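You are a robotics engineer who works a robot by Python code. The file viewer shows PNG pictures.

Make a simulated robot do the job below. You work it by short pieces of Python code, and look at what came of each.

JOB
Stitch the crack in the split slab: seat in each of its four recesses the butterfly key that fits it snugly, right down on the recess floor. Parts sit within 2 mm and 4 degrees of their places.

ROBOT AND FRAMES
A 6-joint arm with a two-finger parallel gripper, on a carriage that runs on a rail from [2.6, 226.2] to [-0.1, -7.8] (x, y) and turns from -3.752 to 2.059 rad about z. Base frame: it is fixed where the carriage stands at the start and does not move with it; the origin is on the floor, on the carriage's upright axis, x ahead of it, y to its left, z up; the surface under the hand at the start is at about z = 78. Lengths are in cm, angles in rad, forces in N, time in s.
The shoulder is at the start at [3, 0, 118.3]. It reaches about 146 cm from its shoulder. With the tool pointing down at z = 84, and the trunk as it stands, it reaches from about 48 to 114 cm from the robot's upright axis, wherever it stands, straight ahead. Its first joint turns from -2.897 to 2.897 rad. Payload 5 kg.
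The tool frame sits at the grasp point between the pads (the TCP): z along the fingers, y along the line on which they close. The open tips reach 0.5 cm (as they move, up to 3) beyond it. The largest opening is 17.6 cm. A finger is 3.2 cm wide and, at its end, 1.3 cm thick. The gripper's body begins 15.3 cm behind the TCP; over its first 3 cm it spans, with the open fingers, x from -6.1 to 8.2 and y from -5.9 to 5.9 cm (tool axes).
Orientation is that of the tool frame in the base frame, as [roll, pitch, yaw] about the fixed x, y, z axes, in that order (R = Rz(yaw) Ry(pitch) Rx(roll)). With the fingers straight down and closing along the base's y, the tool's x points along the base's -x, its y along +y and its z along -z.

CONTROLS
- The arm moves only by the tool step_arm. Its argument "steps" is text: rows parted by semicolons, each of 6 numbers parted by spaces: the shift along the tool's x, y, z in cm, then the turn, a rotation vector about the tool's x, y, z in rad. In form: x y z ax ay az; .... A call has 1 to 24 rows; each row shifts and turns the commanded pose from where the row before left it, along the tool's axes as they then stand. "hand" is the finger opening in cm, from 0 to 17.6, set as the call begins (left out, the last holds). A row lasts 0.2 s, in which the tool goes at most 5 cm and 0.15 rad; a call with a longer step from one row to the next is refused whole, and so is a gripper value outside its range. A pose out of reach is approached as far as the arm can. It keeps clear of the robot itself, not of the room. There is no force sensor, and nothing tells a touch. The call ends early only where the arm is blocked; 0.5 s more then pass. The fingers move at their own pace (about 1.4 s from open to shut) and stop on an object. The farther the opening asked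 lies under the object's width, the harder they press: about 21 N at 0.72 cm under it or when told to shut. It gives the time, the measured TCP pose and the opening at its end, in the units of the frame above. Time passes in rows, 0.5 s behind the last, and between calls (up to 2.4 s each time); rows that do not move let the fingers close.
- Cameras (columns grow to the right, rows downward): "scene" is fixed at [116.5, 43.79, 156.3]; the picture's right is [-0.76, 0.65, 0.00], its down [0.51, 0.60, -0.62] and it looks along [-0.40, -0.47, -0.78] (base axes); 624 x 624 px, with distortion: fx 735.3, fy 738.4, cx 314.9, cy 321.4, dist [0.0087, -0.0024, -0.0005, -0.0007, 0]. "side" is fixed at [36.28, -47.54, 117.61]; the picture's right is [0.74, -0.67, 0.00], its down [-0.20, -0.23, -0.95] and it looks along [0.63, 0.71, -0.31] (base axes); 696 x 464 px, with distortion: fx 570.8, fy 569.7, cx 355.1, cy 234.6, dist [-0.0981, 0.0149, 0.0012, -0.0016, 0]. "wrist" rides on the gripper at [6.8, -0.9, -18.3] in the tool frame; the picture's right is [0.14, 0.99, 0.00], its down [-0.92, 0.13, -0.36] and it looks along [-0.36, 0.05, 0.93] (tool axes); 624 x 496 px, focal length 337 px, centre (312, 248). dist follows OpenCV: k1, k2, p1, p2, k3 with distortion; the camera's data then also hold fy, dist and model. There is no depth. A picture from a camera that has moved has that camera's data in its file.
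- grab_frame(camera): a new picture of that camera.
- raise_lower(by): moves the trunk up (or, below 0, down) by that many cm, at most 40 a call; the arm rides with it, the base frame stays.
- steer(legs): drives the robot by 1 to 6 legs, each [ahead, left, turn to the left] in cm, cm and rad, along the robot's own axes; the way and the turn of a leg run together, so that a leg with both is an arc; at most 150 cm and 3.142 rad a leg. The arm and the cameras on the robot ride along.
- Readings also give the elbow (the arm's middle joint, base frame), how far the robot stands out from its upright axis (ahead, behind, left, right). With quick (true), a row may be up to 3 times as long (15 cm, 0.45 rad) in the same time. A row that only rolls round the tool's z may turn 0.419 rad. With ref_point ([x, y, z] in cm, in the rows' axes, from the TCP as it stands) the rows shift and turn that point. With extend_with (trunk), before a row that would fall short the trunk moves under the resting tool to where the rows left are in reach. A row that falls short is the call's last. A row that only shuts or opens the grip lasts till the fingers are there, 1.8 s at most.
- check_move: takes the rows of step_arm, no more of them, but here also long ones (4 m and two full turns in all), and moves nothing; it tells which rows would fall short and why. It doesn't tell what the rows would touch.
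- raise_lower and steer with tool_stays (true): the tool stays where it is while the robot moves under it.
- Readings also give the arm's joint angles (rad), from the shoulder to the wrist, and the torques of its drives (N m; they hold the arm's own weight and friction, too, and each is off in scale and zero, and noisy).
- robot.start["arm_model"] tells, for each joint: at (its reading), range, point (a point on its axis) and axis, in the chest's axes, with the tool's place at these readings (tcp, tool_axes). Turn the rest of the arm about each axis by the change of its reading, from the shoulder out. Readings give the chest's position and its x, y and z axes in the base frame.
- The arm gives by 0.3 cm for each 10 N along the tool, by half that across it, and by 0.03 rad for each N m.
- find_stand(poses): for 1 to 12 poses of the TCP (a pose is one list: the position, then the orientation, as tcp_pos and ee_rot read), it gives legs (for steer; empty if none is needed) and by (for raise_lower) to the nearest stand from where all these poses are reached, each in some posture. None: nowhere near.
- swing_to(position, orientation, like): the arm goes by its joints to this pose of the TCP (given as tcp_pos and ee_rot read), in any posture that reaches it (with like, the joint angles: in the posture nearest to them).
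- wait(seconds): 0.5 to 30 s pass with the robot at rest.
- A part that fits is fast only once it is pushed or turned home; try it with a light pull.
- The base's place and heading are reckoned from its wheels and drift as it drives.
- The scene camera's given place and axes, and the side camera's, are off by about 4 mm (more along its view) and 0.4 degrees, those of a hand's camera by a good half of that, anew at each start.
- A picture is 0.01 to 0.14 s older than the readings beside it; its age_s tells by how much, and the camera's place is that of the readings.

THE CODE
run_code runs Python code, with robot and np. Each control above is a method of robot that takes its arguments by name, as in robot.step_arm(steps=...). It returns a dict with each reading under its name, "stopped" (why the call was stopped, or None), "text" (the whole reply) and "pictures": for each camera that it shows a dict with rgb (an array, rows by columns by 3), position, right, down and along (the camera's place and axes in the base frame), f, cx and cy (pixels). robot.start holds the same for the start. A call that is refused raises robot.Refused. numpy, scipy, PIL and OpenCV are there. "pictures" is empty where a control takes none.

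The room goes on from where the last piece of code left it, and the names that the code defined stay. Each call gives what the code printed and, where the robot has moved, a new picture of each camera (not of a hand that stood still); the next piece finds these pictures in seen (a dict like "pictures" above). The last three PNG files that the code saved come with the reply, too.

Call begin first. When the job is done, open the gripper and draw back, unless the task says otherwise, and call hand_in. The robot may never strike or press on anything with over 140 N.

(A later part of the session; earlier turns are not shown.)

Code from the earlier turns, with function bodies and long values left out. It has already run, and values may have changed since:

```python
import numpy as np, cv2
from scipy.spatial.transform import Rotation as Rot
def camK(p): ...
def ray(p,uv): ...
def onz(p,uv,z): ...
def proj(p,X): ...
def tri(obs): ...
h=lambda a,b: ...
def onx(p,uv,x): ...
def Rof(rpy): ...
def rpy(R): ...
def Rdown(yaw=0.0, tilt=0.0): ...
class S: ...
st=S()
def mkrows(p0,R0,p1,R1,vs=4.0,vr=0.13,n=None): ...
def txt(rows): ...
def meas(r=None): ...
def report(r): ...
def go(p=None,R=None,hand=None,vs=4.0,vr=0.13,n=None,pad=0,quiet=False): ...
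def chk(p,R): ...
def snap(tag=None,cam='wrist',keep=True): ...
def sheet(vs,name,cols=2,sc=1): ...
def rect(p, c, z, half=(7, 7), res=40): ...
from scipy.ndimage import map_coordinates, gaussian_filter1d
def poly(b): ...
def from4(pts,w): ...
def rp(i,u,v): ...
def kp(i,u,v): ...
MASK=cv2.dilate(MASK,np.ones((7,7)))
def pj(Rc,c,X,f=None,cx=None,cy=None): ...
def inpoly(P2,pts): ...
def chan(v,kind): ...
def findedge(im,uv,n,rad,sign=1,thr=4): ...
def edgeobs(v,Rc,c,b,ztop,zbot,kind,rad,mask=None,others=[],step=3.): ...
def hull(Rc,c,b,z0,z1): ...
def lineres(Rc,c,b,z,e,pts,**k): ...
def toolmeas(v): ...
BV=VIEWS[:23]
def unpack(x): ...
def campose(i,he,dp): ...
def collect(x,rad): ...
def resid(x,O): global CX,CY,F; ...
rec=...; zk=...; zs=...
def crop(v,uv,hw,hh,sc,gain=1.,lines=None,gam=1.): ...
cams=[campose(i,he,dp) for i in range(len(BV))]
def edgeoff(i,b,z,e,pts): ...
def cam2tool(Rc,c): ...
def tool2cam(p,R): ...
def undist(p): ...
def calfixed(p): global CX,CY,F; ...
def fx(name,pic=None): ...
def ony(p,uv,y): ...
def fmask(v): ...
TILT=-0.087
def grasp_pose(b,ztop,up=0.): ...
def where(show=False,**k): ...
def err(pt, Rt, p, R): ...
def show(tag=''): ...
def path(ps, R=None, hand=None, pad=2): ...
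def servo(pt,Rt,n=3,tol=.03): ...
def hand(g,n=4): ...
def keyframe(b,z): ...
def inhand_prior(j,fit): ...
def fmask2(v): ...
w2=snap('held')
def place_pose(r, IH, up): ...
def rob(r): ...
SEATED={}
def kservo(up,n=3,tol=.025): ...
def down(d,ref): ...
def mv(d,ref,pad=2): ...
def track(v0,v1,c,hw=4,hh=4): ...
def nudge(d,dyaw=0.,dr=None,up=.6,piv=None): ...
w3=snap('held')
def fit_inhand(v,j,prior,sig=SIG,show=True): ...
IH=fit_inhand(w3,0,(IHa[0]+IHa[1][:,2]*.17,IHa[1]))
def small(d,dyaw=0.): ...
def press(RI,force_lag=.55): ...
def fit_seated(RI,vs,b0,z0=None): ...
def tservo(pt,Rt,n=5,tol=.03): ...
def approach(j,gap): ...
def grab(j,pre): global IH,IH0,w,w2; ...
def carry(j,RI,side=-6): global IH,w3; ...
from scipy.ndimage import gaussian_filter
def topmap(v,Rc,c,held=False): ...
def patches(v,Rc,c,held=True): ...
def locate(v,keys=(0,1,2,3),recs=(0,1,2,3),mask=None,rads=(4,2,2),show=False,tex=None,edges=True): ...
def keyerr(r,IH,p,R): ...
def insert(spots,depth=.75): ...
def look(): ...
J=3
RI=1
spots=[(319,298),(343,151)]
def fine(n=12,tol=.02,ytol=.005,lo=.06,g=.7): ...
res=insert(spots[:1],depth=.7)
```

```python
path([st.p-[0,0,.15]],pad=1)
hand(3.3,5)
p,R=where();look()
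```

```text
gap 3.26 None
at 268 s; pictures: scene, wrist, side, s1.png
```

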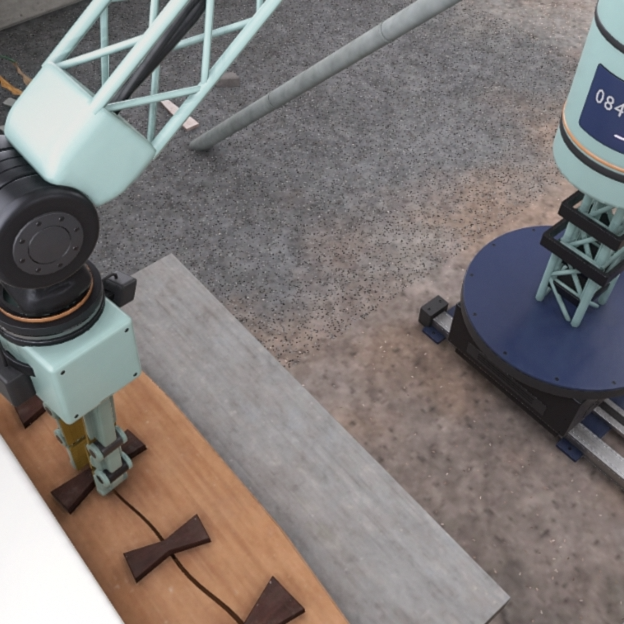

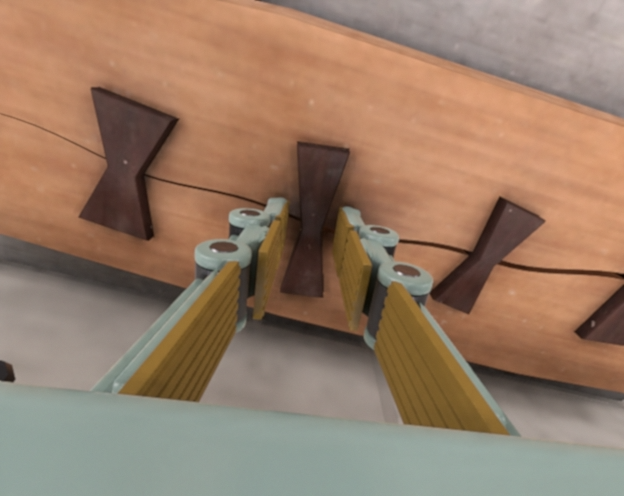

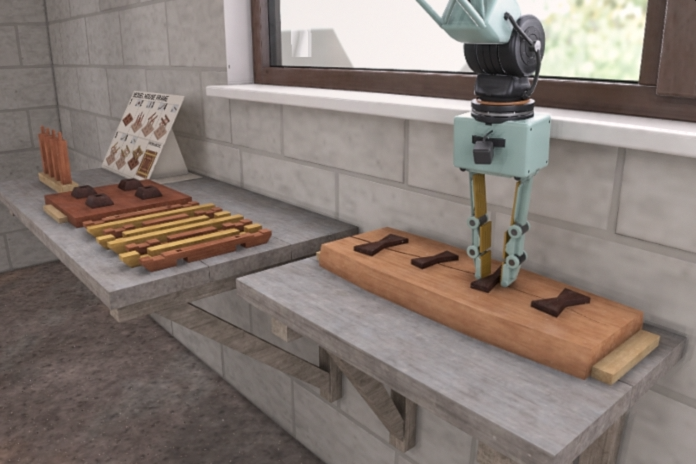

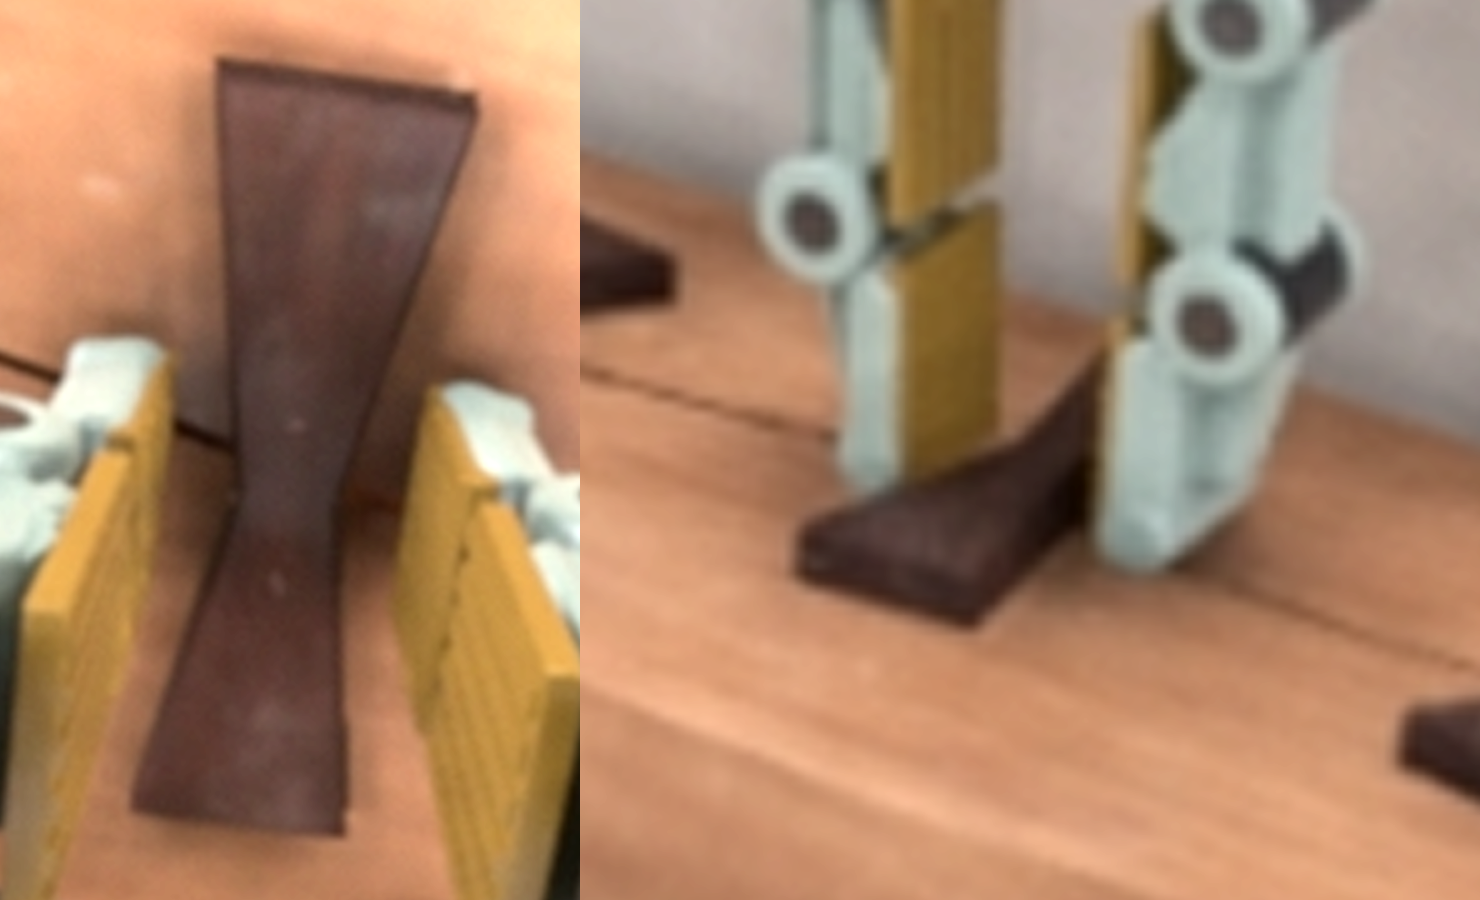

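```python
press(RI)
go([104,0,90],Rdown(0,TILT),vs=2,quiet=True);hand(17.6,6)
SEATED.clear();fin=[]
for p_ in[[104,-17,88],[104,-11.5,88],[104,-5,88],[104,.5,88],[104,6,88],[104,12.5,88],[104,18,88],[104,24.5,88],[104,29,88]]:
    go(p_,Rdown(0,TILT),pad=2,vs=3,quiet=True);v=snap('fin')
    SEATED.update({j:(rec[j]+[0,0,0,.03,.04,.01],zs+.8) for j in range(4)})
    v['fit']=locate(v,keys=(),recs=(),mask=fmask(v),tex=True,edges=False);fin.append(v)
for j in range(4): fit_seated(j,fin,rec[j])
sheet(fin[1::2],'s2.png',2,1)
```

```text
gap 0.0 None
tip corner over slab 1.032 lag -0.029 [0.9, -86.44, 0.89, -19.04, 0.31, -0.61, -0.1] 0.0
tip corner over slab 0.824 lag -0.037 [0.31, -85.24, 1.9, -20.5, 0.38, -0.25, -0.18] 0.0
tip corner over slab 0.820 lag 0.157 [0.55, -82.06, 2.09, -17.68, 0.31, -0.6, -0.11] 0.0
tip corner over slab 0.819 lag 0.355 [-0.38, -78.14, 2.02, -16.53, 0.32, -0.67, -0.01] 0.0
tip corner over slab 0.816 lag 0.552 [2.78, -73.14, 1.12, -15.41, 0.33, -0.46, -0.05] 0.0
gap 17.6 None
seated 0 [ 0.006 -0.009  0.002 -0.     0.046 -0.01 ] top over slab 0.7687037710231692 med 0.055670684919514796 529
seated 1 [ 0.03  -0.001 -0.001  0.053  0.022 -0.012] top over slab 0.8039767741576469 med 0.11113415113070631 629
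seated 2 [ 0.008  0.008 -0.004  0.016  0.037  0.006] top over slab 0.7990613812115015 med 0.09634270253854263 548
seated 3 [ 0.017  0.009 -0.001  0.027  0.028 -0.   ] top over slab 0.8174068853463154 med 0.09156286142097314 717
at 290 s; pictures: scene, wrist, side, s1.png, s2.png
```

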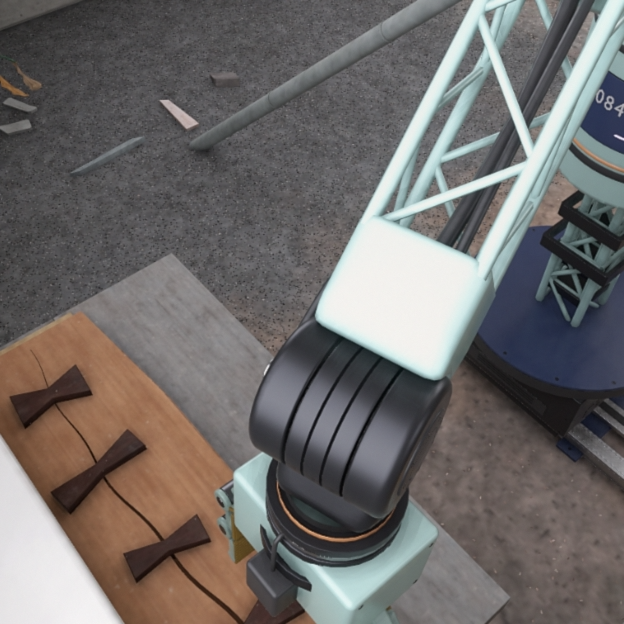

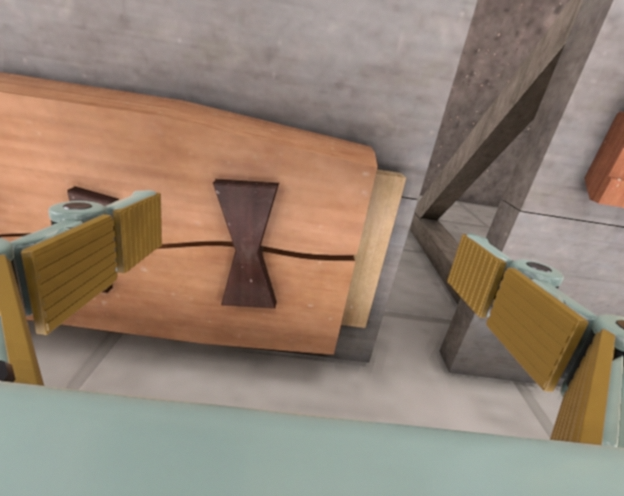

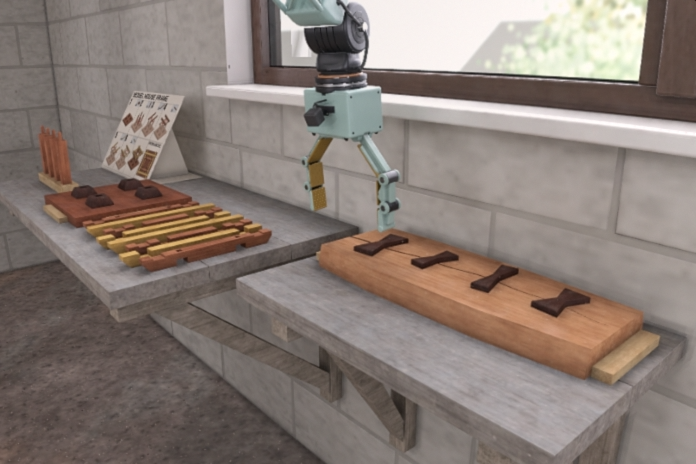

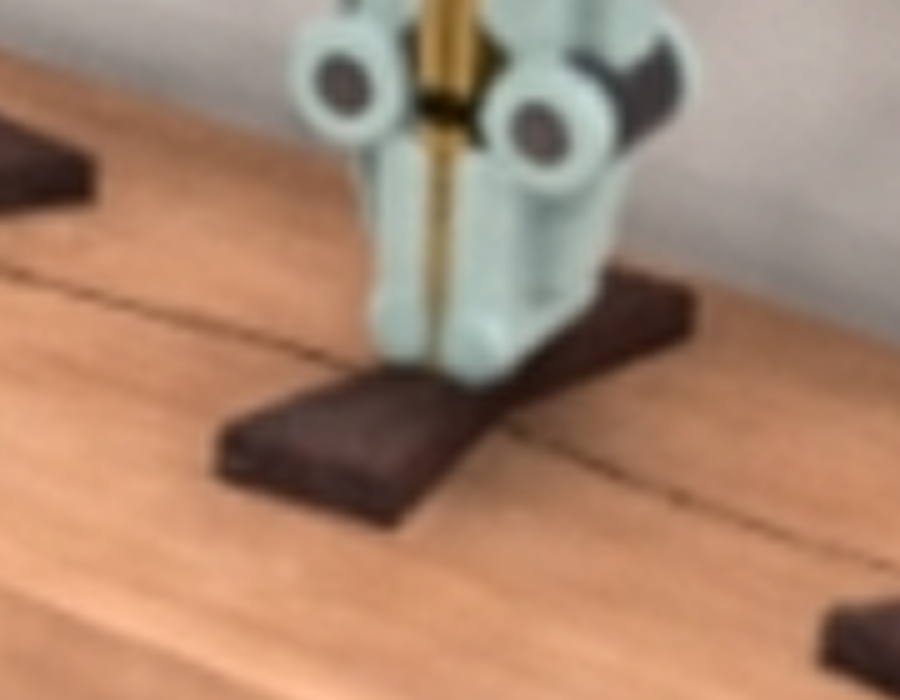

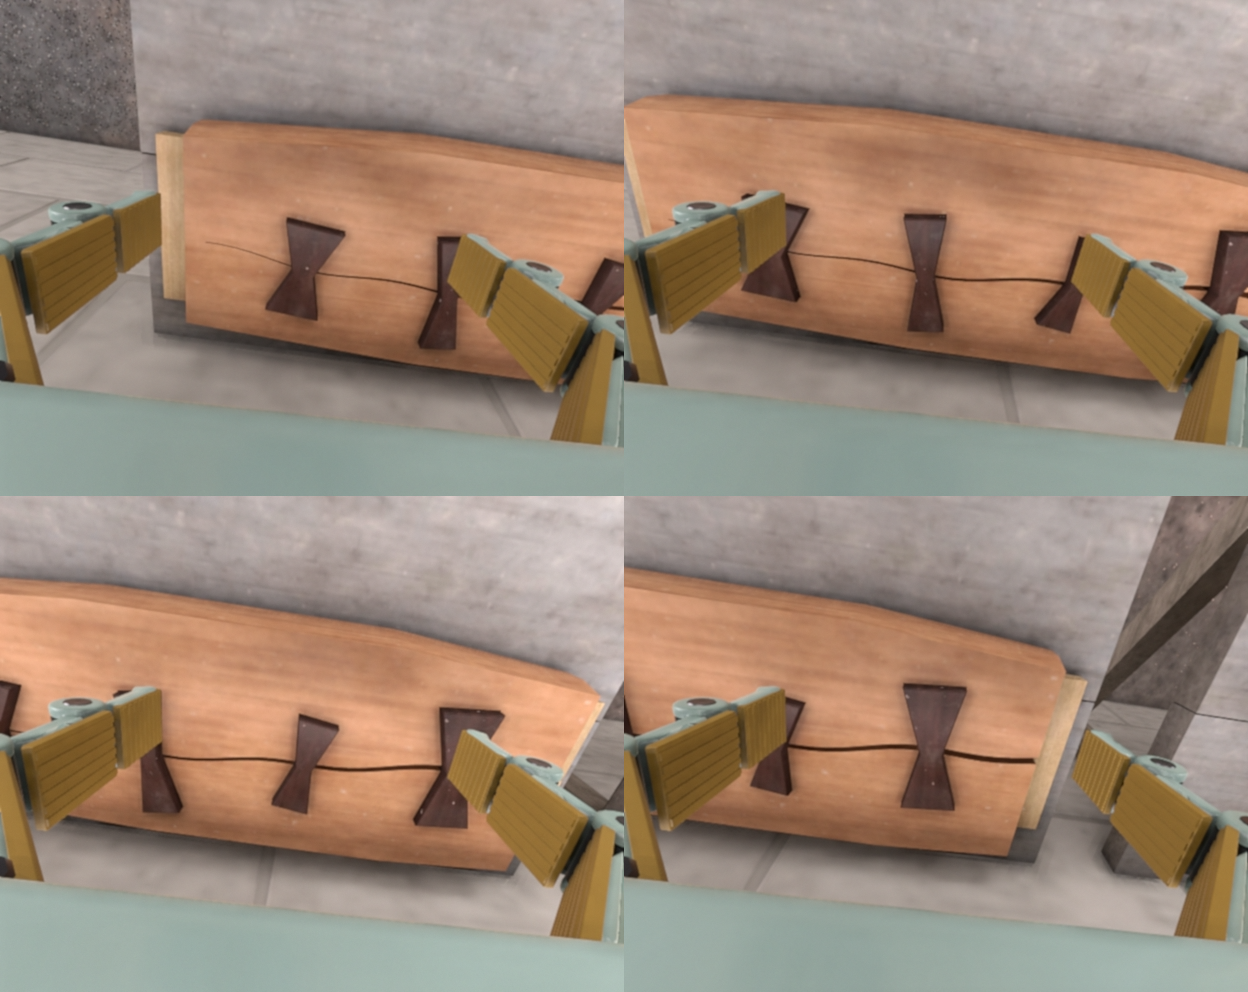

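```python
go([96,18,98],Rdown(0,0),vs=2.5,quiet=True);go([85,0,106],vs=3,pad=2)
# floor depth: plane on which the crack in the recess floor lines up in all views
def samp(i,X):
    uv=pj(*cams[i],X);a=BV[i]['rgb'].astype(float).mean(2)
    ok=(uv[:,0]>2)&(uv[:,0]<621)&(uv[:,1]>2)&(uv[:,1]<493)
    if not ok.all() or MASK[uv[:,1].astype(int),uv[:,0].astype(int)].any(): return None
    return map_coordinates(np.log(a+10),[uv[:,1],uv[:,0]],order=1)
for j in range(4):
    b=rec[j];ax=np.array([np.cos(b[2]),np.sin(b[2])]);ay=np.array([-ax[1],ax[0]]);rows=[]
    for i in range(23):
        c=cams[i][1];ty=(b[:2]-c[:2])@ay/(c[2]-zs+1.6);tx=(b[:2]-c[:2])@ax/(c[2]-zs+1.6)
        if abs(ty)>.3: continue
        ss=np.arange(-.7,.7,.02);X=np.c_[b[:2]+np.outer(ss,ax)+ay*np.sign(ty)*.1,np.full(len(ss),zs-1.6)]
        g=samp(i,X)
        if g is None: continue
        g=g-np.polyval(np.polyfit(ss,g,1),ss);wv=np.clip(np.median(g)-g-.3*(np.median(g)-g.min()),0,None)
        rows.append((tx,(wv*ss).sum()/wv.sum()))
    rows=np.array(rows);k=np.polyfit(rows[:,0],rows[:,1],1)
    print('recess',j+1,'views',len(rows),'range',np.ptp(rows[:,0]).round(2),'depth %.2f'%(1.6-k[0]),'scatter %.3f'%np.std(rows[:,1]-np.polyval(k,rows[:,0])))
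# table height by texture agreement beside the keys
xs,ys=np.meshgrid(np.arange(84.6,86.4,.05),np.arange(-2,8,.05),indexing='ij')
for z in np.arange(77.6,78.45,.1):
    G=[]
    for i in(7,8,11,12,14,15,16,17,20,21):
        g=samp(i,np.c_[xs.ravel(),ys.ravel(),np.full(xs.size,z)])
        if g is None: continue
        g=g.reshape(xs.shape);g=gaussian_filter(g,2)-gaussian_filter(g,8);G.append((g/g.std()).ravel())
    print('z %.1f key height %.2f'%(z,zk-z),len(G),np.mean(G,0).var().round(3))
```

```text
t 294.5 pos [ 84.91  -0.01 105.99] err [-0.09 -0.01 -0.01] roterr [-0.001 -0.     0.002] gap 17.6 stop None
recess 1 views 6 range 0.32 depth 1.60 scatter 0.009
recess 2 views 9 range 0.41 depth 1.48 scatter 0.011
recess 3 views 6 range 0.49 depth 1.59 scatter 0.007
recess 4 views 5 range 0.55 depth 1.61 scatter 0.004
z 77.6 key height 2.77 10 0.87
z 77.7 key height 2.67 10 0.913
z 77.8 key height 2.57 10 0.945
z 77.9 key height 2.47 10 0.965
z 78.0 key height 2.37 10 0.969
z 78.1 key height 2.27 10 0.959
z 78.2 key height 2.17 10 0.936
z 78.3 key height 2.07 10 0.902
z 78.4 key height 1.97 10 0.859
at 295 s; pictures: scene, wrist, side
```

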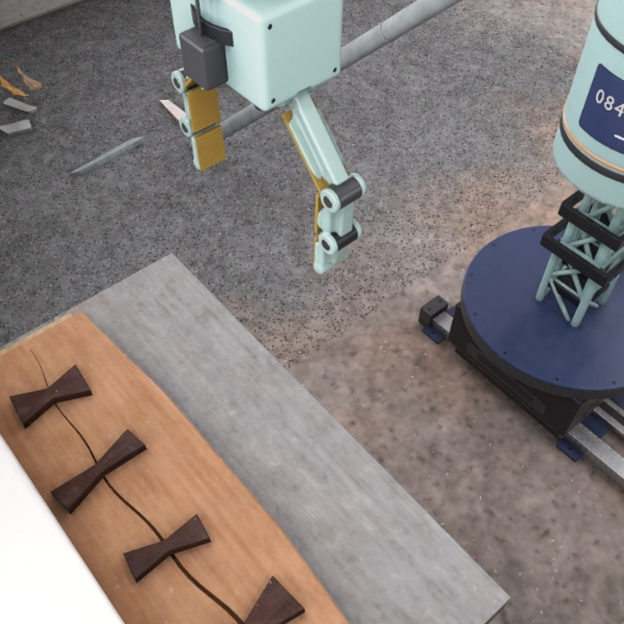

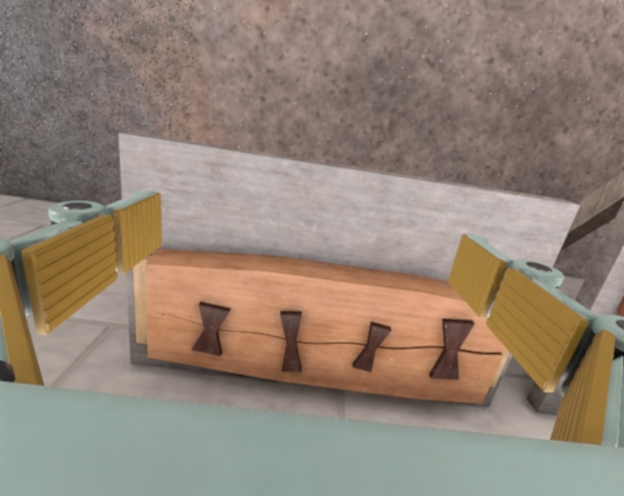

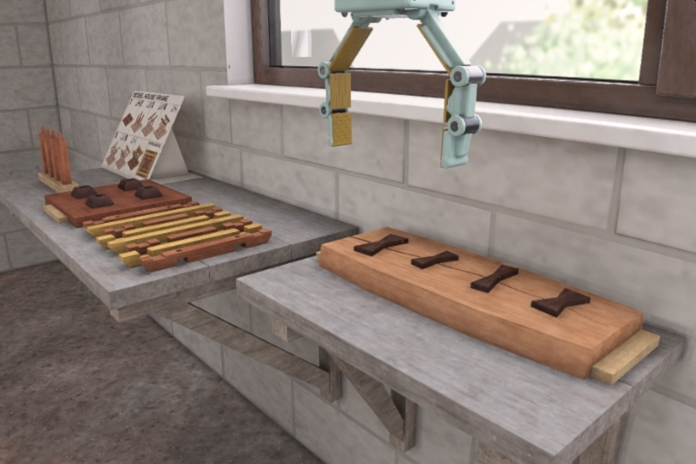

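Request:
hand_in()

```text
Handed in.
```

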